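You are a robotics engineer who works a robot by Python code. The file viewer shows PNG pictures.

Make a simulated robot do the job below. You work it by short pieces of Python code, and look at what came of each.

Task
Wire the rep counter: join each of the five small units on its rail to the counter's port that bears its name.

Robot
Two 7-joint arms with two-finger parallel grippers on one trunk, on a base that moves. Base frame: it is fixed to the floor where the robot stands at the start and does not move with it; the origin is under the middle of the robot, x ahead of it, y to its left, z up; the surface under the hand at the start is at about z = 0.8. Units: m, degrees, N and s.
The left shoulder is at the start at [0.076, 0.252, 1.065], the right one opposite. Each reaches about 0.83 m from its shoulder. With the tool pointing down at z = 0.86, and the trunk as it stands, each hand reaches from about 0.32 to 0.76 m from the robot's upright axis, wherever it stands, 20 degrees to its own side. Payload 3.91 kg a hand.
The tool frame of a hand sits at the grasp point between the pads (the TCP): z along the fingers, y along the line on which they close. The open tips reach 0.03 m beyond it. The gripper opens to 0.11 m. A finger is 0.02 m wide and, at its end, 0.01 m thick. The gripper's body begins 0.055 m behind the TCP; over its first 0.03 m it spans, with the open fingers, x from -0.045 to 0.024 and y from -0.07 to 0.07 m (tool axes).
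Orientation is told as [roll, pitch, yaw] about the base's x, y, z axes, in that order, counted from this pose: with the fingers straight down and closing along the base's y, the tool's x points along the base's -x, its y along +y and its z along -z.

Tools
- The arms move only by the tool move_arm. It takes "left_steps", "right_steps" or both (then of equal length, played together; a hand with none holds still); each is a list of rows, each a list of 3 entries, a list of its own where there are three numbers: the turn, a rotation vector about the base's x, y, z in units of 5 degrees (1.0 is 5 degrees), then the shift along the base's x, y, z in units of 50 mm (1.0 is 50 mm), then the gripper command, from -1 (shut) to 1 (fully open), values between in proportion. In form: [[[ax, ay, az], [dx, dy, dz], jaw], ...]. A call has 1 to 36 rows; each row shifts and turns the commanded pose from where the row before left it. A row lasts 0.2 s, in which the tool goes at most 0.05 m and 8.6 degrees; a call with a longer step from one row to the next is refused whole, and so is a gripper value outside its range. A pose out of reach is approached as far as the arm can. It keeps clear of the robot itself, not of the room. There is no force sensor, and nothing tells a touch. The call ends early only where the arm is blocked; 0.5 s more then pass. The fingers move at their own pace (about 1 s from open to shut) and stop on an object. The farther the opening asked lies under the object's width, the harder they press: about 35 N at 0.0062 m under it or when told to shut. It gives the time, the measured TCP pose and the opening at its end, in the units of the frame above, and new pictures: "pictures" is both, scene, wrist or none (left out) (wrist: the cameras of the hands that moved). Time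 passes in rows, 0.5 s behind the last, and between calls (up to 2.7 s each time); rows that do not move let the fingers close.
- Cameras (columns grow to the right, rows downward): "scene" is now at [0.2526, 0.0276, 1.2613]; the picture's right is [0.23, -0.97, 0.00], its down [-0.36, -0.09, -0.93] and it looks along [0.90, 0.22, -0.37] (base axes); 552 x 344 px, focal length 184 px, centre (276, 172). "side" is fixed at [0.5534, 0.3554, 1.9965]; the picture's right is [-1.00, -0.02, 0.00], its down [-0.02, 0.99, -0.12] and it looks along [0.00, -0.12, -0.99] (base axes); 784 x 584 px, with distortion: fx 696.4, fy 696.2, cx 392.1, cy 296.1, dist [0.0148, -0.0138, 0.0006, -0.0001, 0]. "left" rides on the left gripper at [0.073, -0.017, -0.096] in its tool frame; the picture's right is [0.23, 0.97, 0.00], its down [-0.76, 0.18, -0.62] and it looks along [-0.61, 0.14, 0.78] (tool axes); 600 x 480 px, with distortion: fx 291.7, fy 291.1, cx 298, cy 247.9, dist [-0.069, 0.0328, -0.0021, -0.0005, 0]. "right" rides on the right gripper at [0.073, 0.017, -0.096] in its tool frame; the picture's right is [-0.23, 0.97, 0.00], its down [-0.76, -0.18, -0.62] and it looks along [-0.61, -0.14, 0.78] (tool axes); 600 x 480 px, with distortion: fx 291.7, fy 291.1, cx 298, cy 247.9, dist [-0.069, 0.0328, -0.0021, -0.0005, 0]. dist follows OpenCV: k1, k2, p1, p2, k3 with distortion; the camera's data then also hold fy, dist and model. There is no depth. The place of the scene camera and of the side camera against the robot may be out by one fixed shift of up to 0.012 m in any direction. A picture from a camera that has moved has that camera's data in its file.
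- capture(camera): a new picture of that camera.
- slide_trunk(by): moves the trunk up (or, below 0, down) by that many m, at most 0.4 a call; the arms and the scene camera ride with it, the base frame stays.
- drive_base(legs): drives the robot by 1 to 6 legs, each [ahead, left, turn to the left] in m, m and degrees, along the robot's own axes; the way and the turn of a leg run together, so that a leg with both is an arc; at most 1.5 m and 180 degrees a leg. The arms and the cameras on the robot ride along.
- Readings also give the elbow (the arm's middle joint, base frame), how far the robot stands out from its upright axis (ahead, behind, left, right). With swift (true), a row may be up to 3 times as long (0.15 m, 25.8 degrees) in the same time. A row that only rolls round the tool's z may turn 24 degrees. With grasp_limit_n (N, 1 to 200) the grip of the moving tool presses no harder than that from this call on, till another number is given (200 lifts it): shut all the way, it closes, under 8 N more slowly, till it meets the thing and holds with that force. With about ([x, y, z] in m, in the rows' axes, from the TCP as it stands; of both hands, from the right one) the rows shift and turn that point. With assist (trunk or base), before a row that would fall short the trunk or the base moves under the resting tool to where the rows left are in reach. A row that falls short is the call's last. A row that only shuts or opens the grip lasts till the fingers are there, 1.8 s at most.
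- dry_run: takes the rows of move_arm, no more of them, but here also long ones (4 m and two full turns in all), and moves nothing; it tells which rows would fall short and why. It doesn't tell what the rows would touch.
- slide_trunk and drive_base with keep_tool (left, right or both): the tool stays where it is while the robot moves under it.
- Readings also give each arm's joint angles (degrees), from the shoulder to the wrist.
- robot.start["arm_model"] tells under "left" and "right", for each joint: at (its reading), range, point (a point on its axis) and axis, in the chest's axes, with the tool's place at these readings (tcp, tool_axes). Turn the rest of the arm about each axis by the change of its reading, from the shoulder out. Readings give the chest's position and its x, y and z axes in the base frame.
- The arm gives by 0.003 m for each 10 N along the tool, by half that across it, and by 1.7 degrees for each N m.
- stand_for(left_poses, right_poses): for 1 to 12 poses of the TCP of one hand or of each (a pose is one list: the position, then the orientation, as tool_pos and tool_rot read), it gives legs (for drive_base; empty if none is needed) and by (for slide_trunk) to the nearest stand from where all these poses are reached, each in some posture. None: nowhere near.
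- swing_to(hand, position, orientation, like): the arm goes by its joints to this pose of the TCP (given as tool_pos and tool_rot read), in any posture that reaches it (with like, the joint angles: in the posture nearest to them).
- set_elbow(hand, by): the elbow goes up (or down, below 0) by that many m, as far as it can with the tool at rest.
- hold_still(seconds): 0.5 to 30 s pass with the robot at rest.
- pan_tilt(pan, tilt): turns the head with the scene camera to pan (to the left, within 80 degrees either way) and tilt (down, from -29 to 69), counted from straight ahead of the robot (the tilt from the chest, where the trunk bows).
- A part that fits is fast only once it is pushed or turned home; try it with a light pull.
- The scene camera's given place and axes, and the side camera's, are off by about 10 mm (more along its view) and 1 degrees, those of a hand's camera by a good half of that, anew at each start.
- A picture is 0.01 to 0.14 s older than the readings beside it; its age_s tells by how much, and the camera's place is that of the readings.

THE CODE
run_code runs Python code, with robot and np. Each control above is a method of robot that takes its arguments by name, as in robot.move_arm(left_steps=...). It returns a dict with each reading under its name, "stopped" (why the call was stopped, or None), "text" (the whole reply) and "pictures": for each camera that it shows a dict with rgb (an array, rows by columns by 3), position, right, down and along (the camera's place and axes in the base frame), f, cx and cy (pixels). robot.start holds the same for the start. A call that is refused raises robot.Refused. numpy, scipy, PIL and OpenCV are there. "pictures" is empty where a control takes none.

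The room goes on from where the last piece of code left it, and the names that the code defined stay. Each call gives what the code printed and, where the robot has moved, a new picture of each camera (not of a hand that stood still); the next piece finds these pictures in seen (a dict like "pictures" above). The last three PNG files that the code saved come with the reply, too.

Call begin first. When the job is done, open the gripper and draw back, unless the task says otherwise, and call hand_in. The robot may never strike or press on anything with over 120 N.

Request:
begin()

```text
The code runs in /workdir/runs/start0.
time: 0.0
left_tool_pos: [0.4246, 0.3141, 1.2008]
left_tool_rot: [0.0, -0.1, 0.0]
left_width: 0.1098
left_joint angles: [15.7, 136.8, 44.2, 93.8, 136.9, -102.0, 34.5]
left_elbow: [0.1687, 0.4654, 1.3038]
right_tool_pos: [0.4321, -0.0043, 1.2593]
right_tool_rot: [0.0, -0.1, 0.2]
right_width: 0.11
right_joint angles: [166.9, 4.4, -85.4, 62.3, -51.1, 115.2, -111.3]
right_elbow: [0.3119, -0.2469, 1.3034]
trunk travel left (down, up): [-0.328, 0.186]
robot x, y, heading: [0.003, -0.0003, 0.0]
stands out: [0.479, 0.311, 0.546, 0.317]
chest position: [0.0597, -0.0002, 1.0748]
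chest axes: [[0.8472, 0.0, -0.5312], [0.0, 1.0, 0.0], [0.5312, 0.0, 0.8472]]
head pan, tilt: [13.5, 21.8]
at 0 s; pictures: scene, right, left, side
```

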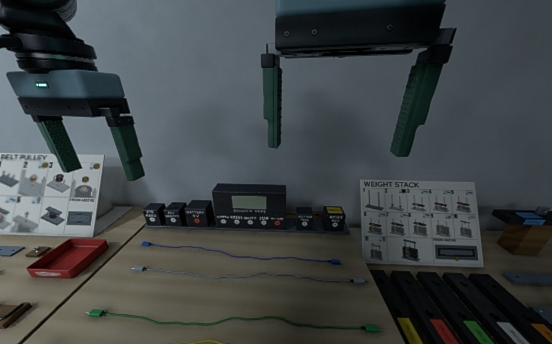

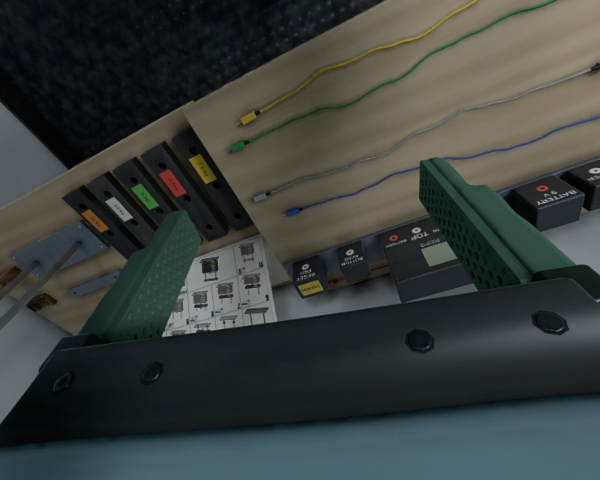

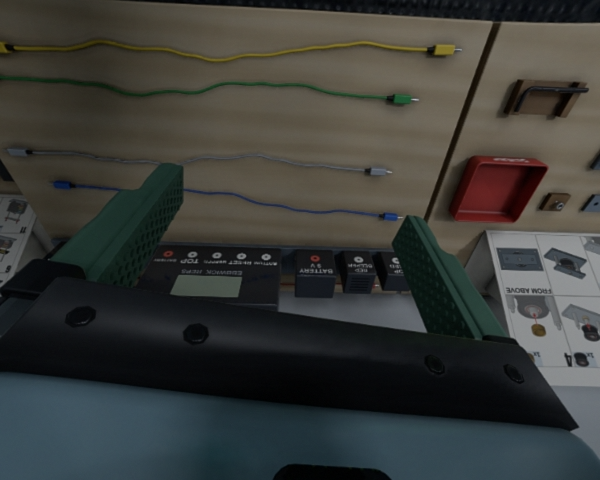

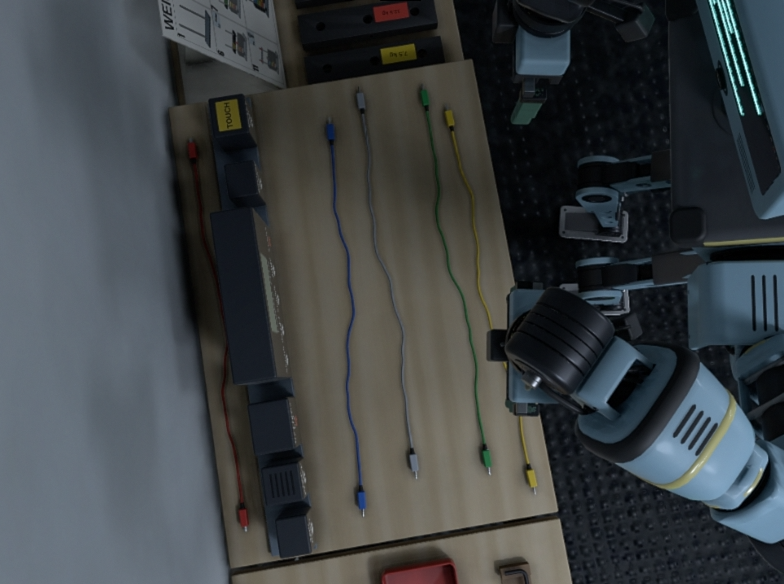

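```python
import cv2, json
from PIL import Image
print(robot.start.keys())
for k,v in robot.start['pictures'].items():
    print(k,{a:(b if a!='rgb' else b.shape) for a,b in v.items()})
print(robot.start['arm_model'])
print(robot.start['text'])
def save(img,name,box=None,s=1,rot=0):
    im=Image.fromarray(np.asarray(img).astype(np.uint8))
    if box: im=im.crop(box)
    if s!=1: im=im.resize((int(im.width*s),int(im.height*s)),Image.LANCZOS)
    if rot: im=im.rotate(rot,expand=True)
    im.save(name)
P=robot.start['pictures']
save(P['scene']['rgb'],'a.png',(120,160,400,344),4)
save(P['side']['rgb'],'b.png',(150,40,600,584),2)
save(P['left']['rgb'],'c.png',(130,180,430,330),4,180)
```

```text
dict_keys(['stopped', 'text', 'time', 'left_tool_pos', 'left_tool_rot', 'left_width', 'left_joint angles', 'left_elbow', 'right_tool_pos', 'right_tool_rot', 'right_width', 'right_joint angles', 'right_elbow', 'trunk travel left (down, up)', 'robot x, y, heading', 'stands out', 'chest position', 'chest axes', 'head pan, tilt', 'pictures', 'arm_model'])
scene {'position': array([0.2526, 0.0276, 1.2613]), 'right': array([ 0.234 , -0.9722,  0.    ]), 'down': array([-0.3618, -0.0871, -0.9282]), 'along': array([ 0.9024,  0.2172, -0.3721]), 'f': 184.4, 'cx': 276.0, 'cy': 172.0, 'age_s': 0.037, 'rgb': (344, 552, 3)}
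right {'position': array([0.3605, 0.0121, 1.3563]), 'right': array([2.262e-01, 9.741e-01, 7.000e-04]), 'down': array([ 0.7605, -0.1771,  0.6247]), 'along': array([ 0.6086, -0.1407, -0.7809]), 'f': 291.7, 'cx': 298.0, 'cy': 247.9, 'fy': 291.1, 'dist': array([-0.069 ,  0.0328, -0.0021, -0.0005,  0.    ]), 'model': 'radial', 'age_s': 0.053, 'rgb': (480, 600, 3)}
left {'position': array([0.3513, 0.2971, 1.2956]), 'right': array([-0.2288,  0.9735,  0.0012]), 'down': array([0.7613, 0.1782, 0.6234]), 'along': array([ 0.6066,  0.1436, -0.7819]), 'f': 291.7, 'cx': 298.0, 'cy': 247.9, 'fy': 291.1, 'dist': array([-0.069 ,  0.0328, -0.0021, -0.0005,  0.    ]), 'model': 'radial', 'age_s': 0.046, 'rgb': (480, 600, 3)}
side {'position': array([0.5534, 0.3554, 1.9965]), 'right': array([-0.9997, -0.0239,  0.    ]), 'down': array([-0.0238,  0.9929, -0.1168]), 'along': array([ 0.0028, -0.1168, -0.9932]), 'f': 696.4, 'cx': 392.1, 'cy': 296.1, 'fy': 696.2, 'dist': array([ 0.0148, -0.0138,  0.0006, -0.0001,  0.    ]), 'model': 'radial', 'age_s': 0.044, 'rgb': (584, 784, 3)}
{'left': {'at': [15.75, 136.78, 44.22, 93.84, 136.93, -102.04, 34.46], 'range': [[-66.0, 170.0], [-23.0, 147.0], [-147.0, 147.0], [2.0, 144.0], [-164.0, 164.0], [-115.0, 115.0], [-172.0, 172.0]], 'point': [[0.02, 0.182, 0.0], [0.02, 0.252, 0.0], [0.0003, 0.3204, 0.07], [-0.029, 0.4647, 0.253], [0.0224, 0.4298, 0.3349], [0.142, 0.3143, 0.4614], [0.1712, 0.3143, 0.4148]], 'axis': [[0.0, -1.0, 0.0], [0.9625, 0.0, 0.2714], [0.1978, -0.6848, -0.7013], [0.8044, 0.5222, -0.2831], [-0.5722, 0.5529, -0.6057], [-0.4785, -0.8249, -0.301], [-0.532, -0.0004, 0.8467]], 'slides': [False, False, False, False, False, False, False], 'tcp': [0.2431, 0.3144, 0.3005], 'tool_axes': [[-0.8467, -0.0006, -0.532], [-0.0007, 1.0, 0.0], [0.532, 0.0004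, -0.8467]]}, 'right': {'at': [166.89, 4.41, -85.38, 62.29, -51.05, 115.16, -111.27], 'range': [[-66.0, 170.0], [-23.0, 147.0], [-147.0, 147.0], [2.0, 144.0], [-164.0, 164.0], [-115.0, 115.0], [-172.0, 172.0]], 'point': [[0.02, -0.182, 0.0], [0.02, -0.252, 0.0], [0.0426, -0.2597, 0.097], [0.0934, -0.2478, 0.326], [0.1053, -0.1807, 0.4029], [0.116, -0.0044, 0.5144], [0.1453, -0.0044, 0.4679]], 'axis': [[0.0, -1.0, 0.0], [0.9739, 0.0, -0.2268], [0.2261, -0.0769, 0.9711], [-0.9722, -0.0803, 0.22], [0.0511, 0.8441, 0.5338], [-0.7889, 0.3618, -0.4967], [0.5325, -0.0007, -0.8464]], 'slides': [False, False, False, False, False, False, False], 'tcp': [0.2172, -0.0045, 0.3536], 'tool_axes': [[-0.8464, -0.001, -0.5325], [-0.0005, 1.0, -0.0011], [0.5325, -0.0007, -0.8464]]}}
time: 0.0
left_tool_pos: [0.4246, 0.3141, 1.2008]
left_tool_rot: [0.0, -0.1, 0.0]
left_width: 0.1098
left_joint angles: [15.7, 136.8, 44.2, 93.8, 136.9, -102.0, 34.5]
left_elbow: [0.1687, 0.4654, 1.3038]
right_tool_pos: [0.4321, -0.0043, 1.2593]
right_tool_rot: [0.0, -0.1, 0.2]
right_width: 0.11
right_joint angles: [166.9, 4.4, -85.4, 62.3, -51.1, 115.2, -111.3]
right_elbow: [0.3119, -0.2469, 1.3034]
trunk travel left (down, up): [-0.328, 0.186]
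robot x, y, heading: [0.003, -0.0003, 0.0]
stands out: [0.479, 0.311, 0.546, 0.317]
chest position: [0.0597, -0.0002, 1.0748]
chest axes: [[0.8472, 0.0, -0.5312], [0.0, 1.0, 0.0], [0.5312, 0.0, 0.8472]]
head pan, tilt: [13.5, 21.8]
at 0 s; pictures: a.png, b.png, c.png
```

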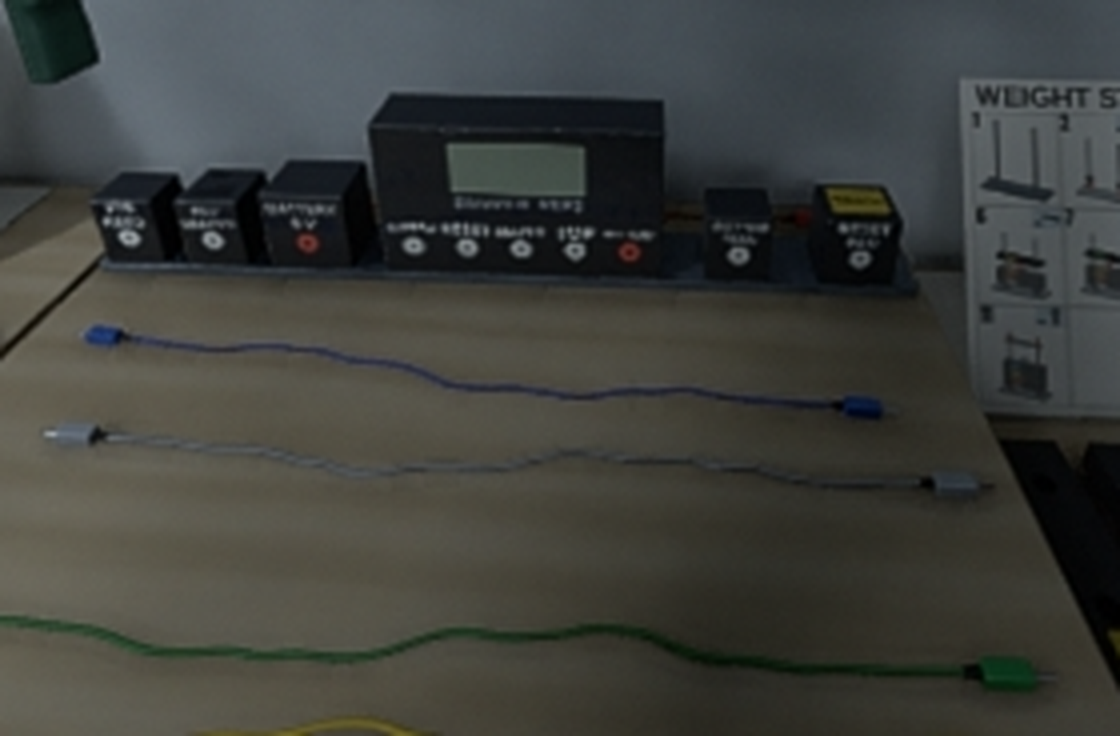

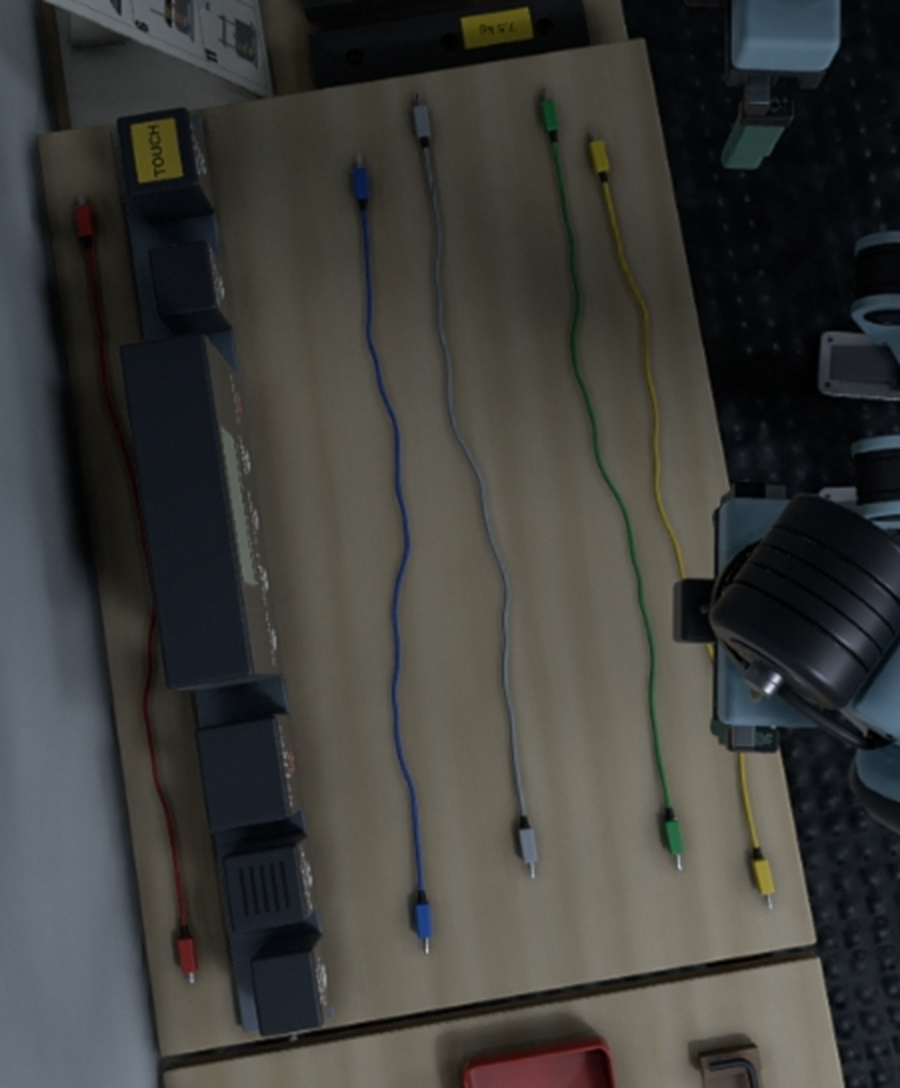

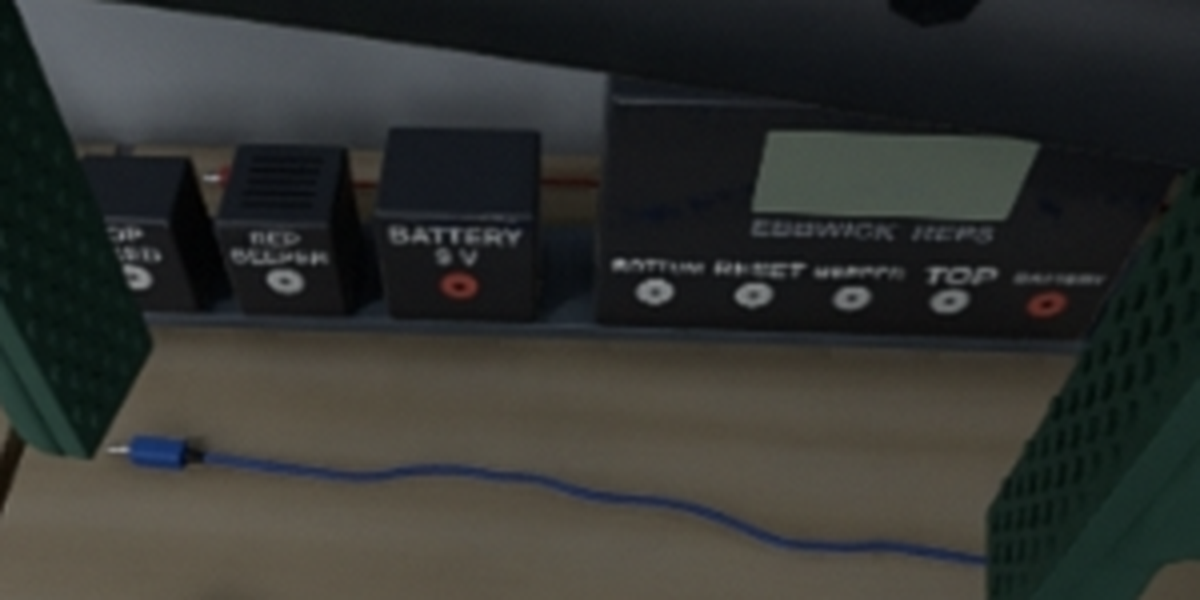

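```python
from scipy.spatial.transform import Rotation as Rot
def camR(c): return np.array([c['right'],c['down'],c['along']]).T
def Kd(c):
    K=np.array([[c['f'],0,c['cx']],[0,c.get('fy',c['f']),c['cy']],[0,0,1.]])
    return K,np.array(c.get('dist',np.zeros(5)),float)
def ray(c,uv):
    K,d=Kd(c)
    n=cv2.undistortPointsIter(np.array(uv,float).reshape(-1,1,2),K,d,None,None,(3,50,1e-9)).reshape(-1,2)
    v=np.c_[n,np.ones(len(n))]@camR(c).T
    v/=np.linalg.norm(v,axis=1)[:,None]
    return v[0] if np.ndim(uv)==1 else v
def onz(c,uv,z):
    v=ray(c,uv); p=np.array(c['position'])
    return p+v*((z-p[2])/v[...,2])[...,None]
def proj(c,X):
    K,d=Kd(c); X=np.array(X,float)
    Xc=(X.reshape(-1,3)-c['position'])@camR(c)
    uv,_=cv2.projectPoints(Xc,np.zeros(3),np.zeros(3),K,d)
    uv=uv.reshape(-1,2)
    return uv[0] if X.ndim==1 else uv
def tri(obs):
    A=np.zeros((3,3));b=np.zeros(3)
    for c,uv in obs:
        v=ray(c,uv);M=np.eye(3)-np.outer(v,v);A+=M;b+=M@c['position']
    X=np.linalg.solve(A,b)
    return X,[np.round(proj(c,X)-uv,1) for c,uv in obs]
np.set_printoptions(precision=4,suppress=True,linewidth=160)
S=P['side'];L=P['left'];Rr=P['right'];SC=P['scene']
print('blue L',tri([(S,(361.5,499)),(L,(390,217)),(SC,(146,244))]))
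print('blue R',tri([(S,(330,132)),(L,(62,185)),(Rr,(292,212)),(SC,(335.5,262))]))
print('grey L',tri([(S,(413.5,462)),(L,(378,172)),(SC,(138,269))]))
print('grey R',tri([(S,(361,101)),(L,(17,152)),(Rr,(260,197)),(SC,(359,281))]))
print('green L',tri([(S,(486.5,458)),(L,(402,99)),(SC,(96,313))]))
print('green R',tri([(S,(424.5,97)),(Rr,(237,147)),(SC,(372,328))]))
print('yel L',tri([(S,(532,478)),(L,(444,50))]))
print('yel R',tri([(S,(449,118)),(Rr,(248,118))]))
for n,uv in dict(redR=(192,150),redL=(243,517),c1=(170,107),c2=(472,60),c3=(558,512),c4=(230,568)).items():
    print(n,onz(S,uv,0.8))
print('bat unit',tri([(L,(315,258.5)),(SC,(197,221))]))
print('bottom port',tri([(L,(266.3,257)),(SC,(223.5,221.5))]))
print('bat port',tri([(L,(168.3,254)),(SC,(277.3,223)),(Rr,(391,239))]))
```

```text
blue L (array([0.6036, 0.5458, 0.823 ]), [array([-2.8, -4.7]), array([3.3, 0.7]), array([-1.3,  1.1])])
blue R (array([ 0.6698, -0.0602,  0.8333]), [array([0.5, 2.4]), array([-0.5,  1.2]), array([ 5.6, -1.8]), array([5.8, 0.6])])
grey L (array([0.5206, 0.4845, 0.8257]), [array([-3.3, -4.5]), array([ 3.3, -0.1]), array([-1.8,  1.1])])
grey R (array([ 0.6186, -0.1135,  0.8384]), [array([-0.1,  3.3]), array([-1.5,  0.8]), array([ 5.7, -1.8]), array([6.9, 0.9])])
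green L (array([0.4043, 0.474 , 0.8261]), [array([-5.6, -5.2]), array([3.2, 0.5]), array([-5.7,  3.5])])
green R (array([ 0.509 , -0.1182,  0.8527]), [array([0.2, 2.8]), array([ 7. , -1.9]), array([9.8, 0.8])])
yel L (array([0.3257, 0.5097, 0.812 ]), [array([-5., -3.]), array([ 6.3, -5.5])])
yel R (array([ 0.468 , -0.0957,  0.8402]), [array([-1.1, -2.2]), array([ 1.7, -1.9])])
redR [ 0.9173 -0.0375  0.8   ]
redL [0.7959 0.5906 0.8   ]
c1 [ 0.9609 -0.1156  0.8   ]
c2 [ 0.4233 -0.2166  0.8   ]
c3 [0.2719 0.57   0.8   ]
c4 [0.8132 0.6725 0.8   ]
bat unit (array([0.6984, 0.4129, 0.8709]), [array([ 0.1, -0.1]), array([ 0.1, -0.1])])
bottom port (array([0.7135, 0.3211, 0.8739]), [array([ 0.1, -0.1]), array([ 0. , -0.1])])
bat port (array([0.7628, 0.1333, 0.8628]), [array([-0.,  1.]), array([3.6, 0.4]), array([ 5.5, -2.4])])
at 0 s; pictures: none, as the robot has not moved
```

```python
R0=np.diag([-1.,1,-1])
def rpy2R(r): return Rot.from_euler('xyz',r,degrees=True).as_matrix()@R0
def R2rpy(R): return Rot.from_matrix(R@R0.T).as_euler('xyz',degrees=True)
ST=dict(robot.start)
def upd(r):
    for k,v in r.items():
        if k!='pictures': ST[k]=v
    if r.get('stopped'): print('STOPPED:',r['stopped'])
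    return r
def pose(h): return np.array(ST[h+'_tool_pos'],float),rpy2R(ST[h+'_tool_rot'])
r=upd(robot.drive_base(legs=[[0,0,10.9],[0.06,0.09,0]]))
print(r['text'])
r=upd(robot.pan_tilt(pan=0,tilt=40))
print(r['text'])
```

```text
time: 2.5
left_tool_pos: [0.399, 0.4886, 1.2015]
left_tool_rot: [-0.1, 0.0, 11.1]
left_width: 0.1098
left_joint angles: [15.7, 136.8, 44.2, 93.8, 136.9, -102.0, 34.5]
left_elbow: [0.1191, 0.5878, 1.3056]
right_tool_pos: [0.4654, 0.177, 1.2595]
right_tool_rot: [-0.2, -0.1, 11.1]
right_width: 0.11
right_joint angles: [166.9, 4.4, -85.4, 62.3, -51.1, 115.2, -111.3]
right_elbow: [0.3951, -0.0866, 1.3019]
trunk travel left (down, up): [-0.328, 0.186]
robot x, y, heading: [0.0395, 0.0974, 10.9]
stands out: [0.479, 0.311, 0.546, 0.317]
chest position: [0.0997, 0.1114, 1.0756]
chest axes: [[0.8314, 0.1622, -0.5315], [-0.1918, 0.9814, -0.0004], [0.5215, 0.1023, 0.8471]]
head pan, tilt: [13.5, 21.9]
time: 3.9
left_tool_pos: [0.399, 0.4884, 1.2018]
left_tool_rot: [-0.1, -0.1, 11.1]
left_width: 0.1098
left_joint angles: [15.7, 136.8, 44.2, 93.8, 136.9, -102.0, 34.5]
left_elbow: [0.1191, 0.5878, 1.3056]
right_tool_pos: [0.4653, 0.1767, 1.2596]
right_tool_rot: [-0.1, -0.1, 11.1]
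right_width: 0.11
right_joint angles: [166.9, 4.4, -85.4, 62.3, -51.1, 115.2, -111.3]
right_elbow: [0.3951, -0.0866, 1.3019]
trunk travel left (down, up): [-0.328, 0.186]
robot x, y, heading: [0.0396, 0.0977, 10.9]
stands out: [0.479, 0.311, 0.546, 0.317]
chest position: [0.0996, 0.1112, 1.0756]
chest axes: [[0.8315, 0.1624, -0.5313], [-0.1917, 0.9814, 0.0], [0.5214, 0.1019, 0.8472]]
head pan, tilt: [0.0, 40.0]
at 4 s; pictures: scene, right, left, side
```

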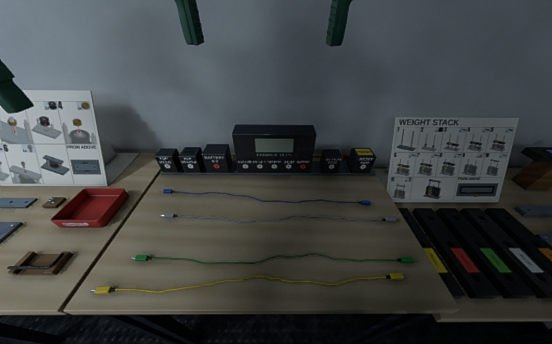

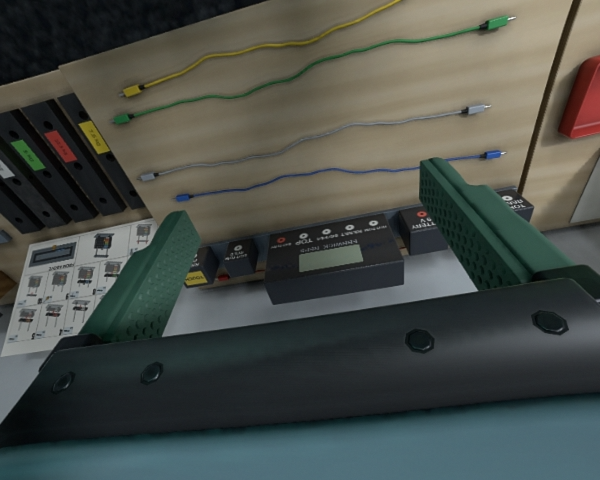

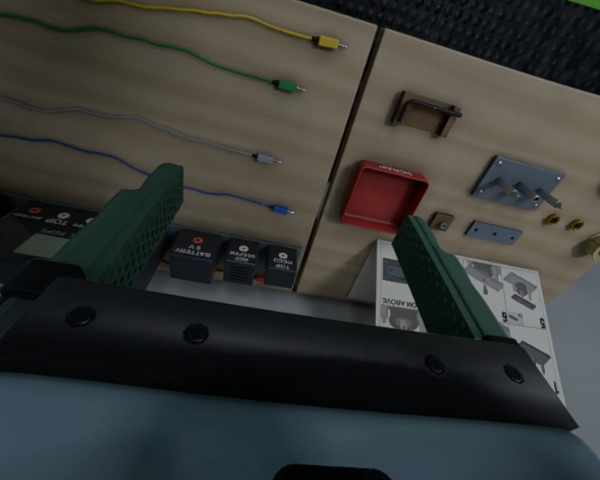

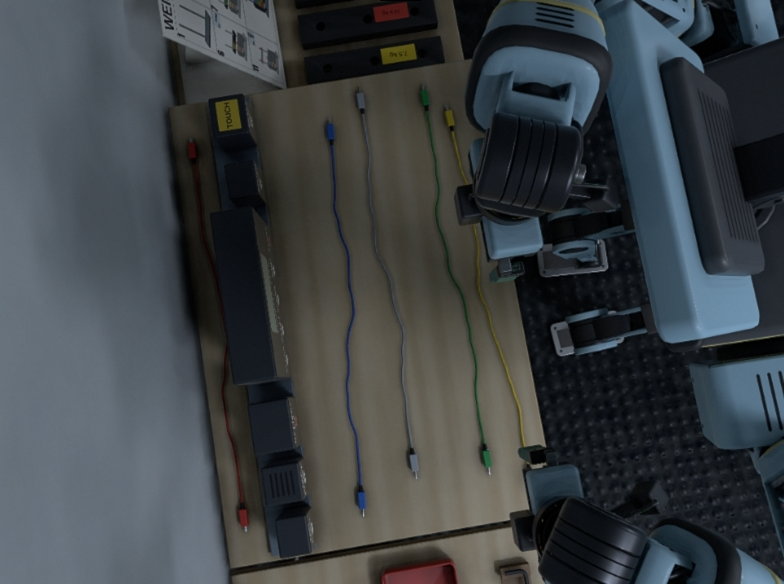

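```python
from scipy.optimize import least_squares
YAW=10.9
RT=Rot.from_euler('z',YAW,degrees=True).as_matrix()
def B(p): return RT@np.array(p,float)      # table frame -> base
def T(p): return np.array(p,float)@RT      # base -> table frame
def ori(yaw=0,tilt=0,flip=False,roll=0):
    # fingers lean by tilt toward heading yaw (table frame); flip puts camera on the leading side
    R=Rot.from_euler('xyz',[roll,-tilt,yaw+YAW],degrees=True).as_matrix()@R0
    if flip: R=R@np.diag([-1.,-1,1])
    return R
AM=robot.start['arm_model']
def fk_chest(h,q):
    m=AM[h]; R=np.eye(3); t=np.zeros(3); pts=[]
    for i in range(7):
        a=np.array(m['axis'][i]);a/=np.linalg.norm(a);p=np.array(m['point'][i])
        pts.append(R@p+t)
        Ri=Rot.from_rotvec(a*np.radians(q[i]-m['at'][i])).as_matrix()
        t=R@(p-Ri@p)+t; R=R@Ri
    return R@np.array(m['tcp'])+t, R@np.array(m['tool_axes']).T, np.array(pts)
def fk(h,q):
    C=np.array(ST['chest axes']).T; c=np.array(ST['chest position'])
    p,R,pts=fk_chest(h,q)
    return C@p+c,C@R,pts@C.T+c
for h in ('left','right'):
    p,R,pts=fk(h,ST[h+'_joint angles']); print(p,R2rpy(R),pts[3]); print(T(pts))
def ik(h,p,R,q0,w=0.002,qref=None):
    rg=np.array(AM[h]['range']); mid=rg.mean(1); hw=(rg[:,1]-rg[:,0])/2
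    def f(q):
        pp,RR,_=fk(h,q)
        return np.r_[(pp-p)*10,Rot.from_matrix(RR@R.T).as_rotvec(),w*((q-mid)/hw)**3*5]
    s=least_squares(f,np.clip(q0,rg[:,0]+1,rg[:,1]-1),bounds=(rg[:,0],rg[:,1]),x_scale=30)
    return s.x,np.linalg.norm(s.fun[:6])
def iks(h,p,R,n=12):
    rg=np.array(AM[h]['range']);rs=np.random.RandomState(0);out=[]
    for i in range(n):
        q,e=ik(h,p,R,rs.uniform(rg[:,0],rg[:,1]))
        if e<0.01 and not any(np.abs(q-o).max()<10 for o in out): out.append(q)
    return out
for name,p,y in [('pick blue',(0.70,0.42,0.83),90),('pick yellow',(0.42,0.44,0.83),90),('plug',(0.74,0.35,0.87),0),('plug2',(0.74,0.17,0.87),0)]:
    for flip in (False,True):
        print(name,flip)
        for q in iks('left',B(p),ori(y,45 if flip else 30,flip)):
            print('   ',np.round(q),T(fk('left',q)[2][3]))
```

```text
[0.3985 0.49   1.2008] [ 0.0242 -0.057  11.1684] [0.1186 0.5883 1.3053]
[[0.1353 0.2724 1.065 ]
 [0.1351 0.3424 1.065 ]
 [0.1555 0.4108 1.1347]
 [0.2277 0.5553 1.3053]
 [0.3149 0.5206 1.3473]
 [0.4838 0.4057 1.3908]
 [0.4838 0.4057 1.3358]]
[0.4655 0.178  1.2597] [-0.1227 -0.1205 11.1194] [ 0.3947 -0.0836  1.3022]
[[ 0.1363 -0.0916  1.065 ]
 [ 0.1364 -0.1616  1.065 ]
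 [ 0.2071 -0.1691  1.1352]
 [ 0.3718 -0.1567  1.3022]
 [ 0.4225 -0.0894  1.361 ]
 [ 0.4903  0.0871  1.4497]
 [ 0.4905  0.087   1.3947]]
pick blue False
    [ 125.   28. -109.   66. -104.   93.  -51.] [0.4415 0.4756 1.0705]
    [ 121.   29. -102.   66.   71.  -97.  127.] [0.4397 0.4794 1.0546]
    [  84.  -11.   14.   66.  -51. -108.   69.] [0.4129 0.2886 0.8873]
    [ 139.  -23.  142.   66. -163.  -52.   85.] [0.442  0.2303 1.1349]
pick blue True
    [ 125.   22. -115.   63. -110.   99.  132.] [0.454  0.4422 1.066 ]
    [ 82. -14.  12.  63. 115. 102.  71.] [0.4035 0.2708 0.8793]
    [ 123.   23. -112.   63.   66. -101.  -49.] [0.4529 0.4454 1.058 ]
    [  82.   -9.    4.   63.  -57. -106. -106.] [0.4048 0.292  0.8742]
pick yellow False
    [ -25.  130.   35.  137. -101.   86.  -10.] [0.3383 0.5867 1.1683]
    [-28. 128.  39. 137.  78. -89. 169.] [0.3347 0.5953 1.1537]
pick yellow True
    [ 39. -17.   1. 134. 108. 112.  43.] [0.2036 0.2456 0.7526]
    [-33. 139.  39. 134.  78. -98.  -1.] [0.3838 0.5476 1.1526]
    [  39.  -16.    0.  134.  -72. -113. -137.] [0.2038 0.2525 0.7506]
plug False
    [110.  41. -76.  86.  59. -73.  45.] [0.4011 0.538  1.0134]
    [ 84. -22.  29.  86. 151.  95. 155.] [0.3983 0.2318 0.8913]
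    [ 120.   42.  -92.   86. -114.   66. -130.] [0.4034 0.5413 1.0545]
    [ -43.  142.   61.   86. -101.   52. -125.] [0.4078 0.5264 1.1237]
plug True
    [ 112.   46.  -86.   96. -135.   60.   60.] [0.3825 0.5627 1.0215]
    [ 71. -12.  13.  96. -10. -87. 166.] [0.3621 0.2824 0.8273]
    [ 73. -19.  21.  96. 164.  85. -22.] [0.3647 0.2453 0.8424]
    [ 110.   46.  -83.   96.   44.  -61. -121.] [0.3818 0.5623 1.0156]
plug2 False
    [115.  18. -84.  77.  56. -77.  61.] [0.4587 0.416  1.0259]
    [ 123.   18.  -97.   77. -115.   69. -115.] [0.4611 0.4158 1.0672]
plug2 True
    [ 113.   21.  -87.   87.   39.  -72. -107.] [0.4514 0.4372 1.0136]
    [ 71. -15. -13.  87. 164.  85.  14.] [0.3596 0.2494 0.8356]
    [ 121.   21.  -99.   87. -136.   67.   79.] [0.4558 0.4355 1.0531]
at 4 s; pictures: none, as the robot has not moved
```

```python
VC=0.0904 # robot centre line in table frame
for h,p in (('left',(0.55,0.33,1.10)),('right',(0.55,-0.14,1.10))):
    R=ori(0,0)
    sols=iks(h,B(p),R,20)
    for q in sols: print(h,np.round(q),T(fk(h,q)[2][3]))
```

```text
left [ -12.  139.   66.   96.  -57.   95. -131.] [0.3305 0.543  1.2473]
left [ 149.   44.  -88.   96.  113. -108.   56.] [0.3648 0.5534 1.1849]
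left [ 150.   44.  -89.   96.  -67.  108. -124.] [0.3639 0.5535 1.1863]
left [-13. 138.  67.  96. 123. -95.  49.] [0.3321 0.5439 1.2446]
right [ -13.  139.   67.   97.  -57.   95. -130.] [ 0.3355 -0.358   1.2479]
right [ 149.   43.  -88.   96.  113. -108.   57.] [ 0.3697 -0.3679  1.1861]
right [ 150.   43.  -89.   97.  -67.  107. -123.] [ 0.3688 -0.368   1.1878]
right [-14. 139.  68.  96. 123. -95.  51.] [ 0.3373 -0.3589  1.2449]
at 4 s; pictures: none, as the robot has not moved
```

```python
def swing(h,p,R,like=None):
    kw=dict(hand=h,position=[float(x) for x in B(p)],orientation=[float(x) for x in R2rpy(R)])
    if like is not None: kw['like']=[float(x) for x in like]
    r=upd(robot.swing_to(**kw)); return r
def show(hs=('left','right')):
    for h in hs:
        p,R=pose(h); e=R2rpy(RT.T@R)
        print(h,'T',T(p),'rpy',np.round(e,1),'w',ST[h+'_width'],'q',ST[h+'_joint angles'],'elb',T(ST[h+'_elbow']))
try:
    swing('right',(0.55,-0.14,1.12),ori(0,0),[150,43,-89,97,-67,107,-123]); show()
except robot.Refused as e: print('refused',e)
try:
    swing('left',(0.55,0.33,1.12),ori(0,0),[150,44,-89,96,-67,108,-124]); show()
except robot.Refused as e: print('refused',e)
print(ST['text'])
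```

```text
left T [0.4841 0.4045 1.2017] rpy [-0.1 -0.1  0.2] w 0.1098 q [15.8, 136.8, 44.3, 93.7, 137.0, -102.2, 34.4] elb [0.2263 0.5534 1.306 ]
right T [ 0.5499 -0.1405  1.1191] rpy [ 0.2 -0.3 -0.2] w 0.11 q [152.2, 42.2, -88.9, 94.0, -65.5, 108.8, -123.5] elb [ 0.3663 -0.3639  1.1979]
left T [0.5499 0.3306 1.1208] rpy [ 0.1  0.1 -0.2] w 0.1098 q [152.7, 43.2, -90.3, 93.5, -65.4, 108.7, -125.9] elb [0.36   0.5489 1.2025]
right T [ 0.5502 -0.1406  1.119 ] rpy [ 0.  -0.1  0.2] w 0.11 q [152.3, 42.1, -89.6, 93.8, -65.3, 108.6, -124.2] elb [ 0.3664 -0.3635  1.2   ]
time: 14.1
left_tool_pos: [0.4775, 0.4286, 1.1208]
left_tool_rot: [0.1, 0.1, 10.7]
left_width: 0.1098
left_joint angles: [152.7, 43.2, -90.3, 93.5, -65.4, 108.7, -125.9]
left_elbow: [0.2497, 0.6071, 1.2025]
right_tool_pos: [0.5669, -0.034, 1.119]
right_tool_rot: [0.0, -0.1, 11.1]
right_width: 0.11
right_joint angles: [152.3, 42.1, -89.6, 93.8, -65.3, 108.6, -124.2]
right_elbow: [0.4285, -0.2877, 1.2]
trunk travel left (down, up): [-0.328, 0.186]
robot x, y, heading: [0.0396, 0.0977, 10.9]
stands out: [0.544, 0.311, 0.526, 0.52]
chest position: [0.0995, 0.1098, 1.0765]
chest axes: [[0.8317, 0.1625, -0.5309], [-0.1918, 0.9814, -0.0001], [0.521, 0.1018, 0.8475]]
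head pan, tilt: [0.0, 40.0]
at 14 s; pictures: scene, right, left, side
```

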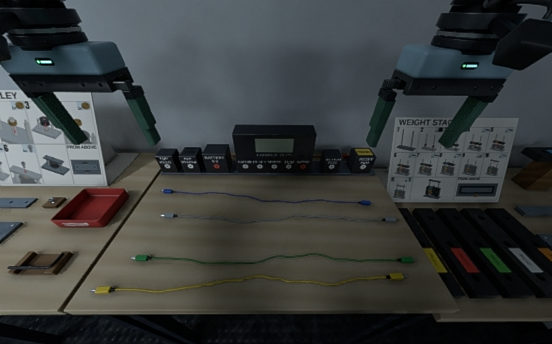

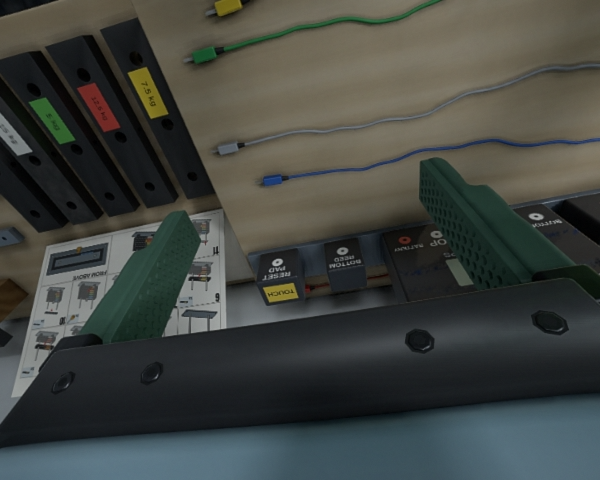

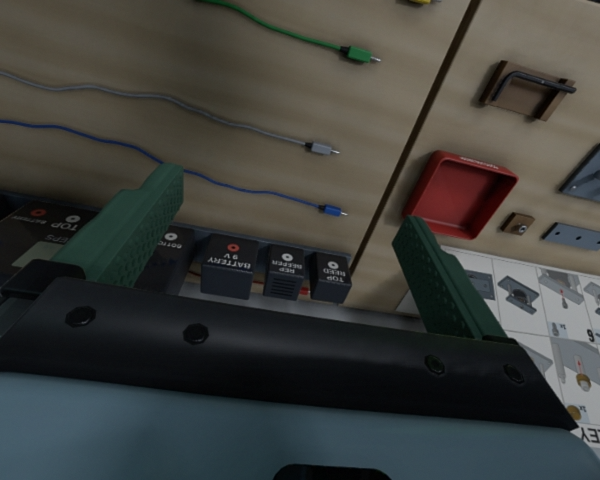

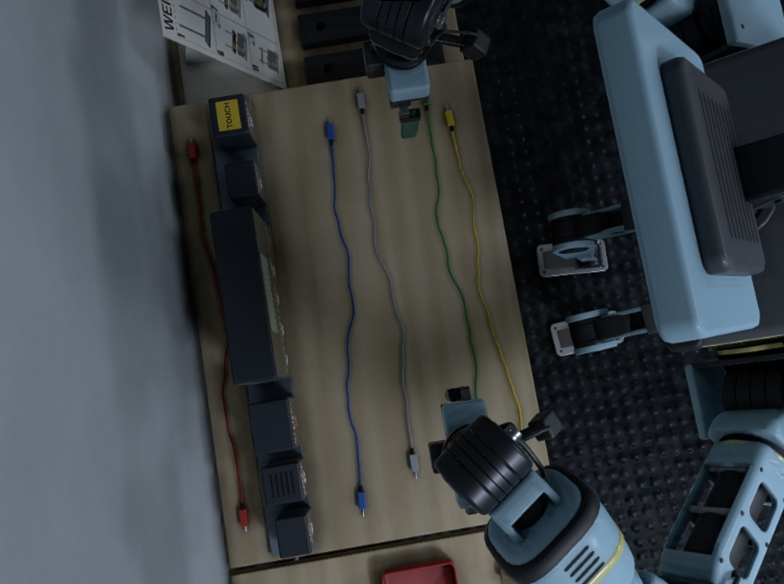

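```python
JAW={'left':1.0,'right':1.0}
VIEWS=[]
def w2j(w): return float(np.clip(w/0.11*2-1,-1,1))
def mkrows(p0,R0_,p1,R1,n,jaw):
    dp=(p1-p0)/n/0.05; dr=Rot.from_matrix(R1@R0_.T).as_rotvec(degrees=True)/n/5
    return [[[float(x) for x in dr],[float(x) for x in dp],float(jaw)] for i in range(n)]
def plan(tg,step=0.03,rstep=6,nmin=1,start=None):
    # tg: {hand:[(p_table,R) ...]} equal number of waypoints
    rows={h:[] for h in tg}; cur={h:(start[h] if start else pose(h)) for h in tg}
    K=len(next(iter(tg.values())))
    for k in range(K):
        n=nmin
        for h in tg:
            p,R=tg[h][k]
            n=max(n,int(np.ceil(np.linalg.norm(B(p)-cur[h][0])/step)),int(np.ceil(np.degrees(Rot.from_matrix(R@cur[h][1].T).magnitude())/rstep)))
        for h in tg:
            p,R=tg[h][k]
            rows[h]+=mkrows(cur[h][0],cur[h][1],B(p),R,n,JAW[h]); cur[h]=(B(p),R)
    return rows
def run(rows,pics='none',**kw):
    N=len(next(iter(rows.values())))
    for i in range(0,N,36):
        a={h+'_steps':v[i:i+36] for h,v in rows.items()}
        if pics!='none' and i+36>=N: a['pictures']=pics
        r=upd(robot.move_arm(**a,**kw))
        if r.get('stopped'): break
    return r
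def go(left=None,right=None,step=0.03,rstep=6,nmin=1,dry=False,**kw):
    tg={h:(v if isinstance(v,list) else [v]) for h,v in (('left',left),('right',right)) if v is not None}
    rows=plan(tg,step,rstep,nmin)
    if dry:
        r=robot.dry_run(**{h+'_steps':v[:36] for h,v in rows.items()}); print(r['text']); return r
    r=run(rows,**kw)
    for h in tg:
        p,R=pose(h); e=T(p)-np.array(tg[h][-1][0]); a=Rot.from_matrix(RT.T@R@tg[h][-1][1].T@RT).as_rotvec(degrees=True)
        if np.linalg.norm(e)>0.0015 or np.linalg.norm(a)>0.7: print(' off',h,np.round(e*1000,1),np.round(a,2))
    return r
def snap(cam,tag=''):
    r=robot.capture(camera=cam)
    c=dict(r['pictures'][cam]); c['cam']=cam; c['tag']=tag
    if cam+'_tool_pos' in r: upd(r)
    if cam in ('left','right'):
        c['tool']=pose(cam); c['width']=ST[cam+'_width']
    VIEWS.append(c); c['id']=len(VIEWS)-1
    return c
go(left=((0.60,0.33,1.0),ori(0,30)),right=((0.60,-0.12,1.0),ori(0,30))); show()
a=snap('left');b=snap('right')
r=robot.capture(camera='left');print(r.keys(),r['text'])
for c in (a,b):
    p,R=c['tool']; print(R.T@(c['position']-p),R.T@camR(c))
```

```text
off left [ 2.1 -0.6 -1.5] [-0.17 -0.3   0.3 ]
 off right [0.1 1.2 1.4] [0.09 0.1  0.05]
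left T [0.6021 0.3294 0.9985] rpy [ -0.2 -30.3   0.4] w 0.1098 q [141.9, 53.4, -96.6, 117.7, -102.5, 79.9, -114.1] elb [0.3433 0.5921 1.1392]
right T [ 0.6001 -0.1188  1.0014] rpy [  0.1 -29.9  -0. ] w 0.11 q [141.6, 48.9, -95.6, 117.3, -102.3, 81.4, -110.1] elb [ 0.3661 -0.3919  1.1444]
dict_keys(['stopped', 'text', 'taken', 'pictures']) taken
[ 0.0736 -0.0165 -0.0958] [[ 0.2265 -0.7623 -0.6064]
 [ 0.9741  0.1758  0.1428]
 [-0.0022 -0.6229  0.7823]]
[ 0.0728  0.0151 -0.0965] [[-0.2303 -0.7614 -0.6062]
 [ 0.9732 -0.1782 -0.1459]
 [ 0.0029 -0.6234  0.7819]]
at 16 s; pictures: scene, right, left, side
```

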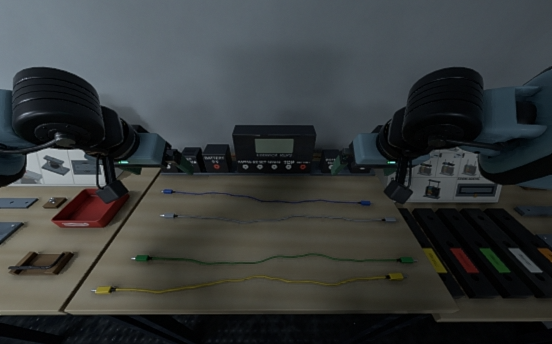

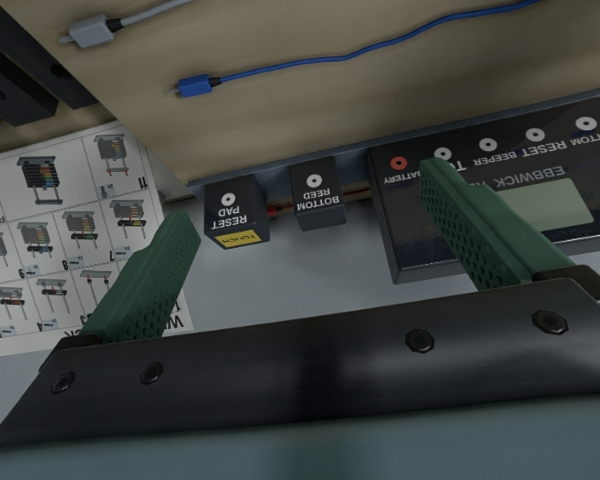

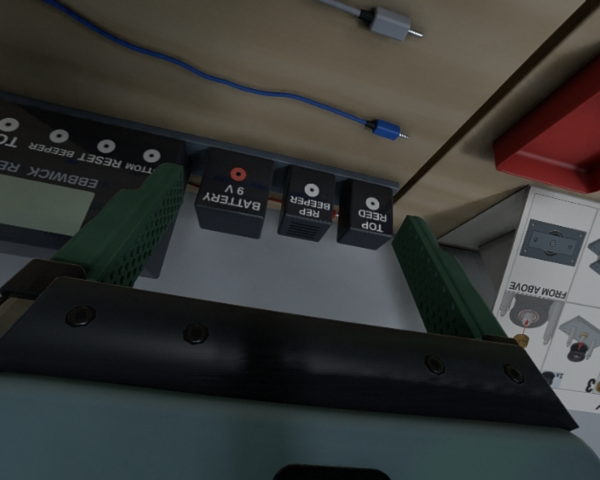

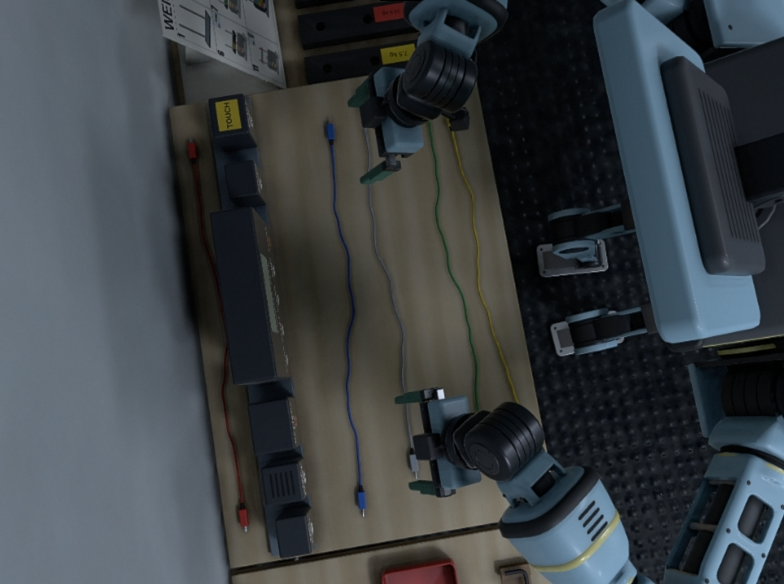

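```python
L1=VIEWS[0];R1=VIEWS[1]
for n,o in dict(top=[(L1,(372.5,204)),(L,(397,262))],beep=[(L1,(311.5,190.5)),(L,(358,261))],bat=[(L1,(238,174)),(L,(315,258.5))],
   pbottom=[(L1,(151.5,156)),(R1,(586,123)),(L,(266.3,257))],preset=[(L1,(106,146.5)),(R1,(535,134.5))],pbeep=[(L1,(59,136.5)),(R1,(488,145))],ptop=[(L1,(8,124.5)),(R1,(443,154))],pbat=[(R1,(398.5,162.5)),(L,(168.3,254))],
   ubottom=[(R1,(314,181)),(Rr,(350,252))],ureset=[(R1,(228,199.5)),(Rr,(305,267))]).items():
    X,e=tri(o);print(n,T(X),e)
def vis(l,r,tag='cal'):
    go(left=l,right=r); upd(robot.hold_still(seconds=0.5))
    out=[]
    if l is not None: out.append(snap('left',tag))
    if r is not None: out.append(snap('right',tag))
    for c in out:
        p,R=c['tool']; print(c['id'],c['cam'],T(p),R.T@(c['position']-p))
    return out
def mir(p,yaw,tilt,roll=0):
    return (p,ori(yaw,tilt,roll=roll)),((p[0],2*VC-p[1]+0.02,p[2]),ori(-yaw,tilt,roll=-roll))
vis(*mir((0.62,0.30,0.96),0,30))
vis(*mir((0.66,0.26,0.96),-20,25))
vis(*mir((0.66,0.36,0.96),-25,20))
vis(*mir((0.66,0.26,0.96),20,20))
show()
```

```text
top [0.7878 0.4468 0.847 ] [array([-0.4, -0.1]), array([ 0.3, -0. ])]
beep [0.7908 0.3669 0.8444] [array([-1. , -0.6]), array([0.7, 0.2])]
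bat [0.7865 0.2771 0.8458] [array([-0.8, -0.7]), array([0.5, 0.3])]
pbottom [0.784  0.179  0.8471] [array([-1. , -1.2]), array([-0.8,  1.6]), array([ 0.8, -0.2])]
preset [0.7849 0.13   0.8464] [array([ 0. , -1.1]), array([0.1, 1.1])]
pbeep [0.7857 0.0802 0.8462] [array([-0. , -0.8]), array([0.1, 0.8])]
ptop [0.7856 0.0302 0.8456] [array([-0.1, -0.7]), array([0.1, 0.6])]
pbat [ 0.7848 -0.0212  0.8456] [array([-0.3,  1. ]), array([ 0.3, -0.5])]
ubottom [ 0.796  -0.1209  0.8374] [array([ 0.8, -0.3]), array([-0.4,  0.2])]
ureset [ 0.7943 -0.234   0.8391] [array([1.3, 0.1]), array([-0.7, -0.1])]
 off left [-2.9 -1.1  0.2] [-0.17  0.3  -0.2 ]
 off right [-0.8  1.5 -1. ] [0.  0.2 0. ]
2 left [0.6169 0.2992 0.9605] [ 0.0728 -0.0178 -0.0967]
3 right [ 0.6192 -0.0978  0.9593] [ 0.0715  0.0162 -0.0956]
 off left [0.9 1.2 0.1] [ 0.1  -0.25 -0.12]
 off right [ 0.  -1.6 -0. ] [-0.17 -0.06 -0.08]
4 left [0.6608 0.2613 0.9604] [ 0.074  -0.0185 -0.097 ]
5 right [ 0.6598 -0.061   0.9599] [ 0.0741  0.0162 -0.097 ]
 off left [-1.1 -0.4  1. ] [-0.38  0.07 -0.14]
 off right [ 1.3 -0.3  3. ] [ 0.13 -0.27 -0.4 ]
6 left [0.6589 0.3595 0.961 ] [ 0.0735 -0.0163 -0.0954]
7 right [ 0.6613 -0.1594  0.9631] [ 0.0731  0.015  -0.096 ]
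 off left [ 1.7 -0.9  0.1] [0.32 0.22 0.34]
 off right [-0.   1.3 -3.9] [0.07 0.19 0.2 ]
8 left [0.6617 0.2593 0.9602] [ 0.0734 -0.0163 -0.0953]
9 right [ 0.6598 -0.058   0.9561] [ 0.0712  0.0147 -0.0957]
left T [0.6617 0.2593 0.9602] rpy [  0.4 -20.   19.9] w 0.1098 q [136.9, 31.5, -97.6, 93.4, -97.3, 86.7, -98.4] elb [0.4248 0.4919 1.1374]
right T [ 0.6598 -0.058   0.9561] rpy [ -0.1 -19.8 -19.8] w 0.11 q [136.1, 29.0, -96.9, 92.7, -97.6, 87.1, -96.6] elb [ 0.4335 -0.2982  1.1349]
at 23 s; pictures: scene, right, left, side
```

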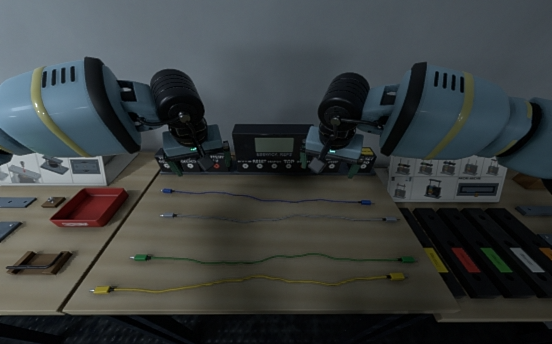

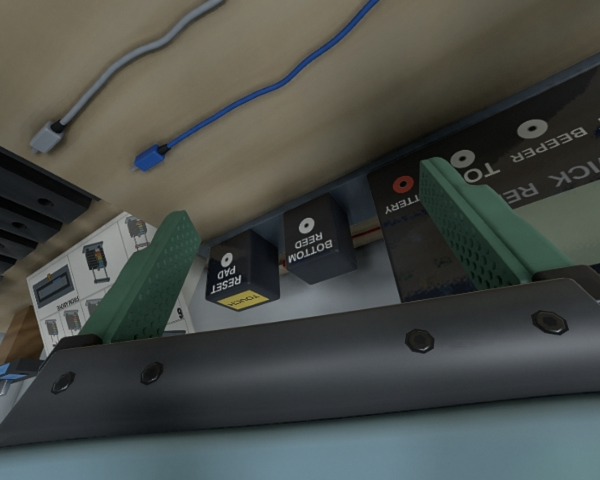

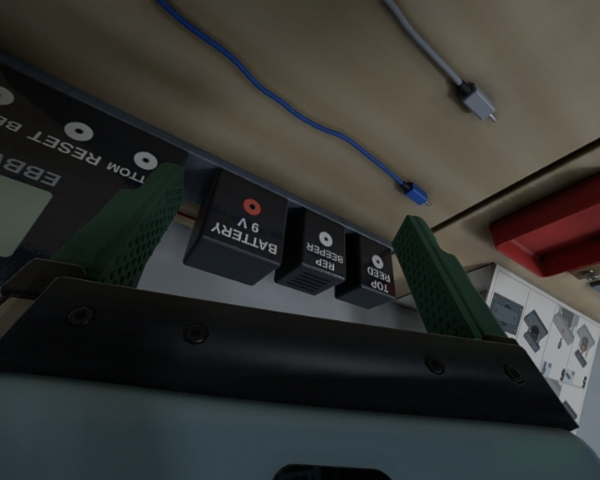

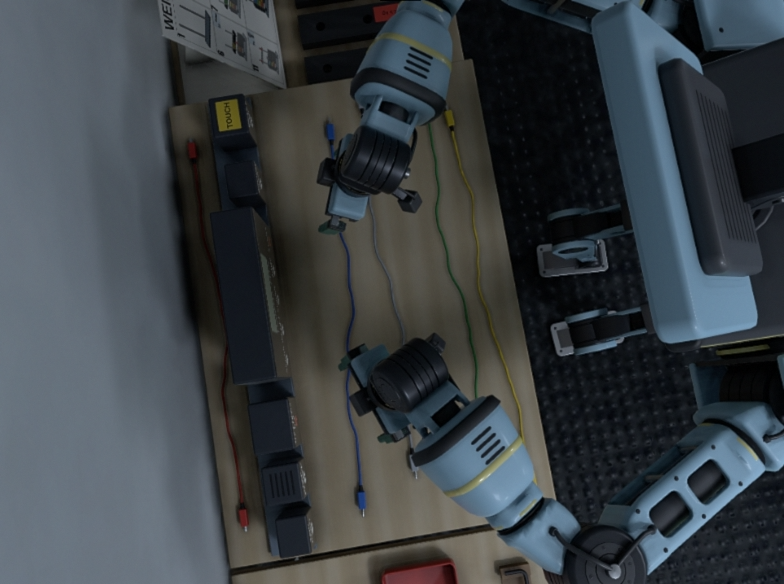

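```python
vis(*mir((0.68,0.27,0.92),0,30))
vis(*mir((0.68,0.36,0.92),0,30))
vis(*mir((0.68,0.33,0.94),10,10,roll=15))
vis(*mir((0.66,0.30,0.94),-10,35,roll=-15))
vis(*mir((0.66,0.25,0.92),-35,30))
vis(*mir((0.70,0.30,1.0),0,0))
SOCK=dict(uTOP=(0.786,0.446,0.846),uBEEPER=(0.786,0.366,0.846),uBATTERY=(0.786,0.277,0.846),pBOTTOM=(0.785,0.180,0.846),pRESET=(0.785,0.130,0.846),pBEEPER=(0.785,0.080,0.846),pTOP=(0.785,0.030,0.846),pBATTERY=(0.785,-0.020,0.846),uBOTTOM=(0.785,-0.12,0.846),uRESET=(0.785,-0.23,0.846))
def rect(c,o,ex,ey,nx,ny,res,interp=cv2.INTER_CUBIC):
    # rectified patch centred on table-frame point o; ex to right, ey down
    gx,gy=np.meshgrid((np.arange(nx)-(nx-1)/2)*res,(np.arange(ny)-(ny-1)/2)*res)
    X=np.array(o)+gx[...,None]*np.array(ex)+gy[...,None]*np.array(ey)
    Xb=X.reshape(-1,3)@RT.T
    Xc=(Xb-c['position'])@camR(c); z=np.maximum(Xc[:,2],1e-4)
    x=Xc[:,0]/z;y=Xc[:,1]/z;K,d=Kd(c);r2=x*x+y*y;k=1+d[0]*r2+d[1]*r2*r2
    xd=x*k+2*d[2]*x*y+d[3]*(r2+2*x*x); yd=y*k+d[2]*(r2+2*y*y)+2*d[3]*x*y
    uv=np.c_[K[0,0]*xd+K[0,2],K[1,1]*yd+K[1,2]]; uv[(Xc[:,2]<0.005)|(r2>3)]=-10
    uv=uv.reshape(ny,nx,2).astype(np.float32)
    return cv2.remap(np.asarray(c['rgb']),uv[...,0],uv[...,1],interp)
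tiles=[]
for c in VIEWS:
    row=[rect(c,s,(0,-1,0),(0,0,-1),80,50,0.0006) for s in SOCK.values()]
    tiles.append(np.hstack(row))
save(np.vstack(tiles),'a.png')
```

```text
off left [-0.9 -1.4 -1.1] [ 0.09  0.1  -0.15]
10 left [0.6791 0.2685 0.9189] [ 0.0734 -0.015  -0.0957]
11 right [ 0.6801 -0.071   0.9221] [ 0.0727  0.0172 -0.0962]
 off left [2.3 5.6 0.4] [-0.   0.1  0.1]
 off right [-2.2  0.6 -0.7] [-0.26 -0.1   0.15]
12 left [0.6823 0.3652 0.9202] [ 0.0744 -0.0189 -0.0961]
13 right [ 0.6779 -0.1585  0.9196] [ 0.0721  0.0158 -0.0966]
 off left [-0.4 -3.5  0.6] [-0.44  0.23 -0.07]
14 left [0.6798 0.3265 0.9404] [ 0.0738 -0.0175 -0.0948]
15 right [ 0.6805 -0.1303  0.9395] [ 0.0728  0.016  -0.0965]
 off left [-0.8  1.6  1.1] [ 0.29 -0.25 -0.07]
16 left [0.6593 0.3019 0.9409] [ 0.0738 -0.0179 -0.0952]
17 right [ 0.6604 -0.0981  0.9401] [ 0.0715  0.0156 -0.0955]
18 left [0.6608 0.2496 0.9198] [ 0.0728 -0.0178 -0.0966]
19 right [ 0.6607 -0.0488  0.9196] [ 0.0723  0.0149 -0.096 ]
 off left [-2.6 -2.1 -0.8] [ 0.2 -0.  -0.2]
 off right [-0.3 -1.9  2.3] [ 0.1 -0.3  0.2]
20 left [0.6975 0.298  0.9994] [ 0.0734 -0.0176 -0.0943]
21 right [ 0.6996 -0.101   1.0023] [ 0.0725  0.0166 -0.0963]
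at 36 s; pictures: scene, right, left, side, a.png
```

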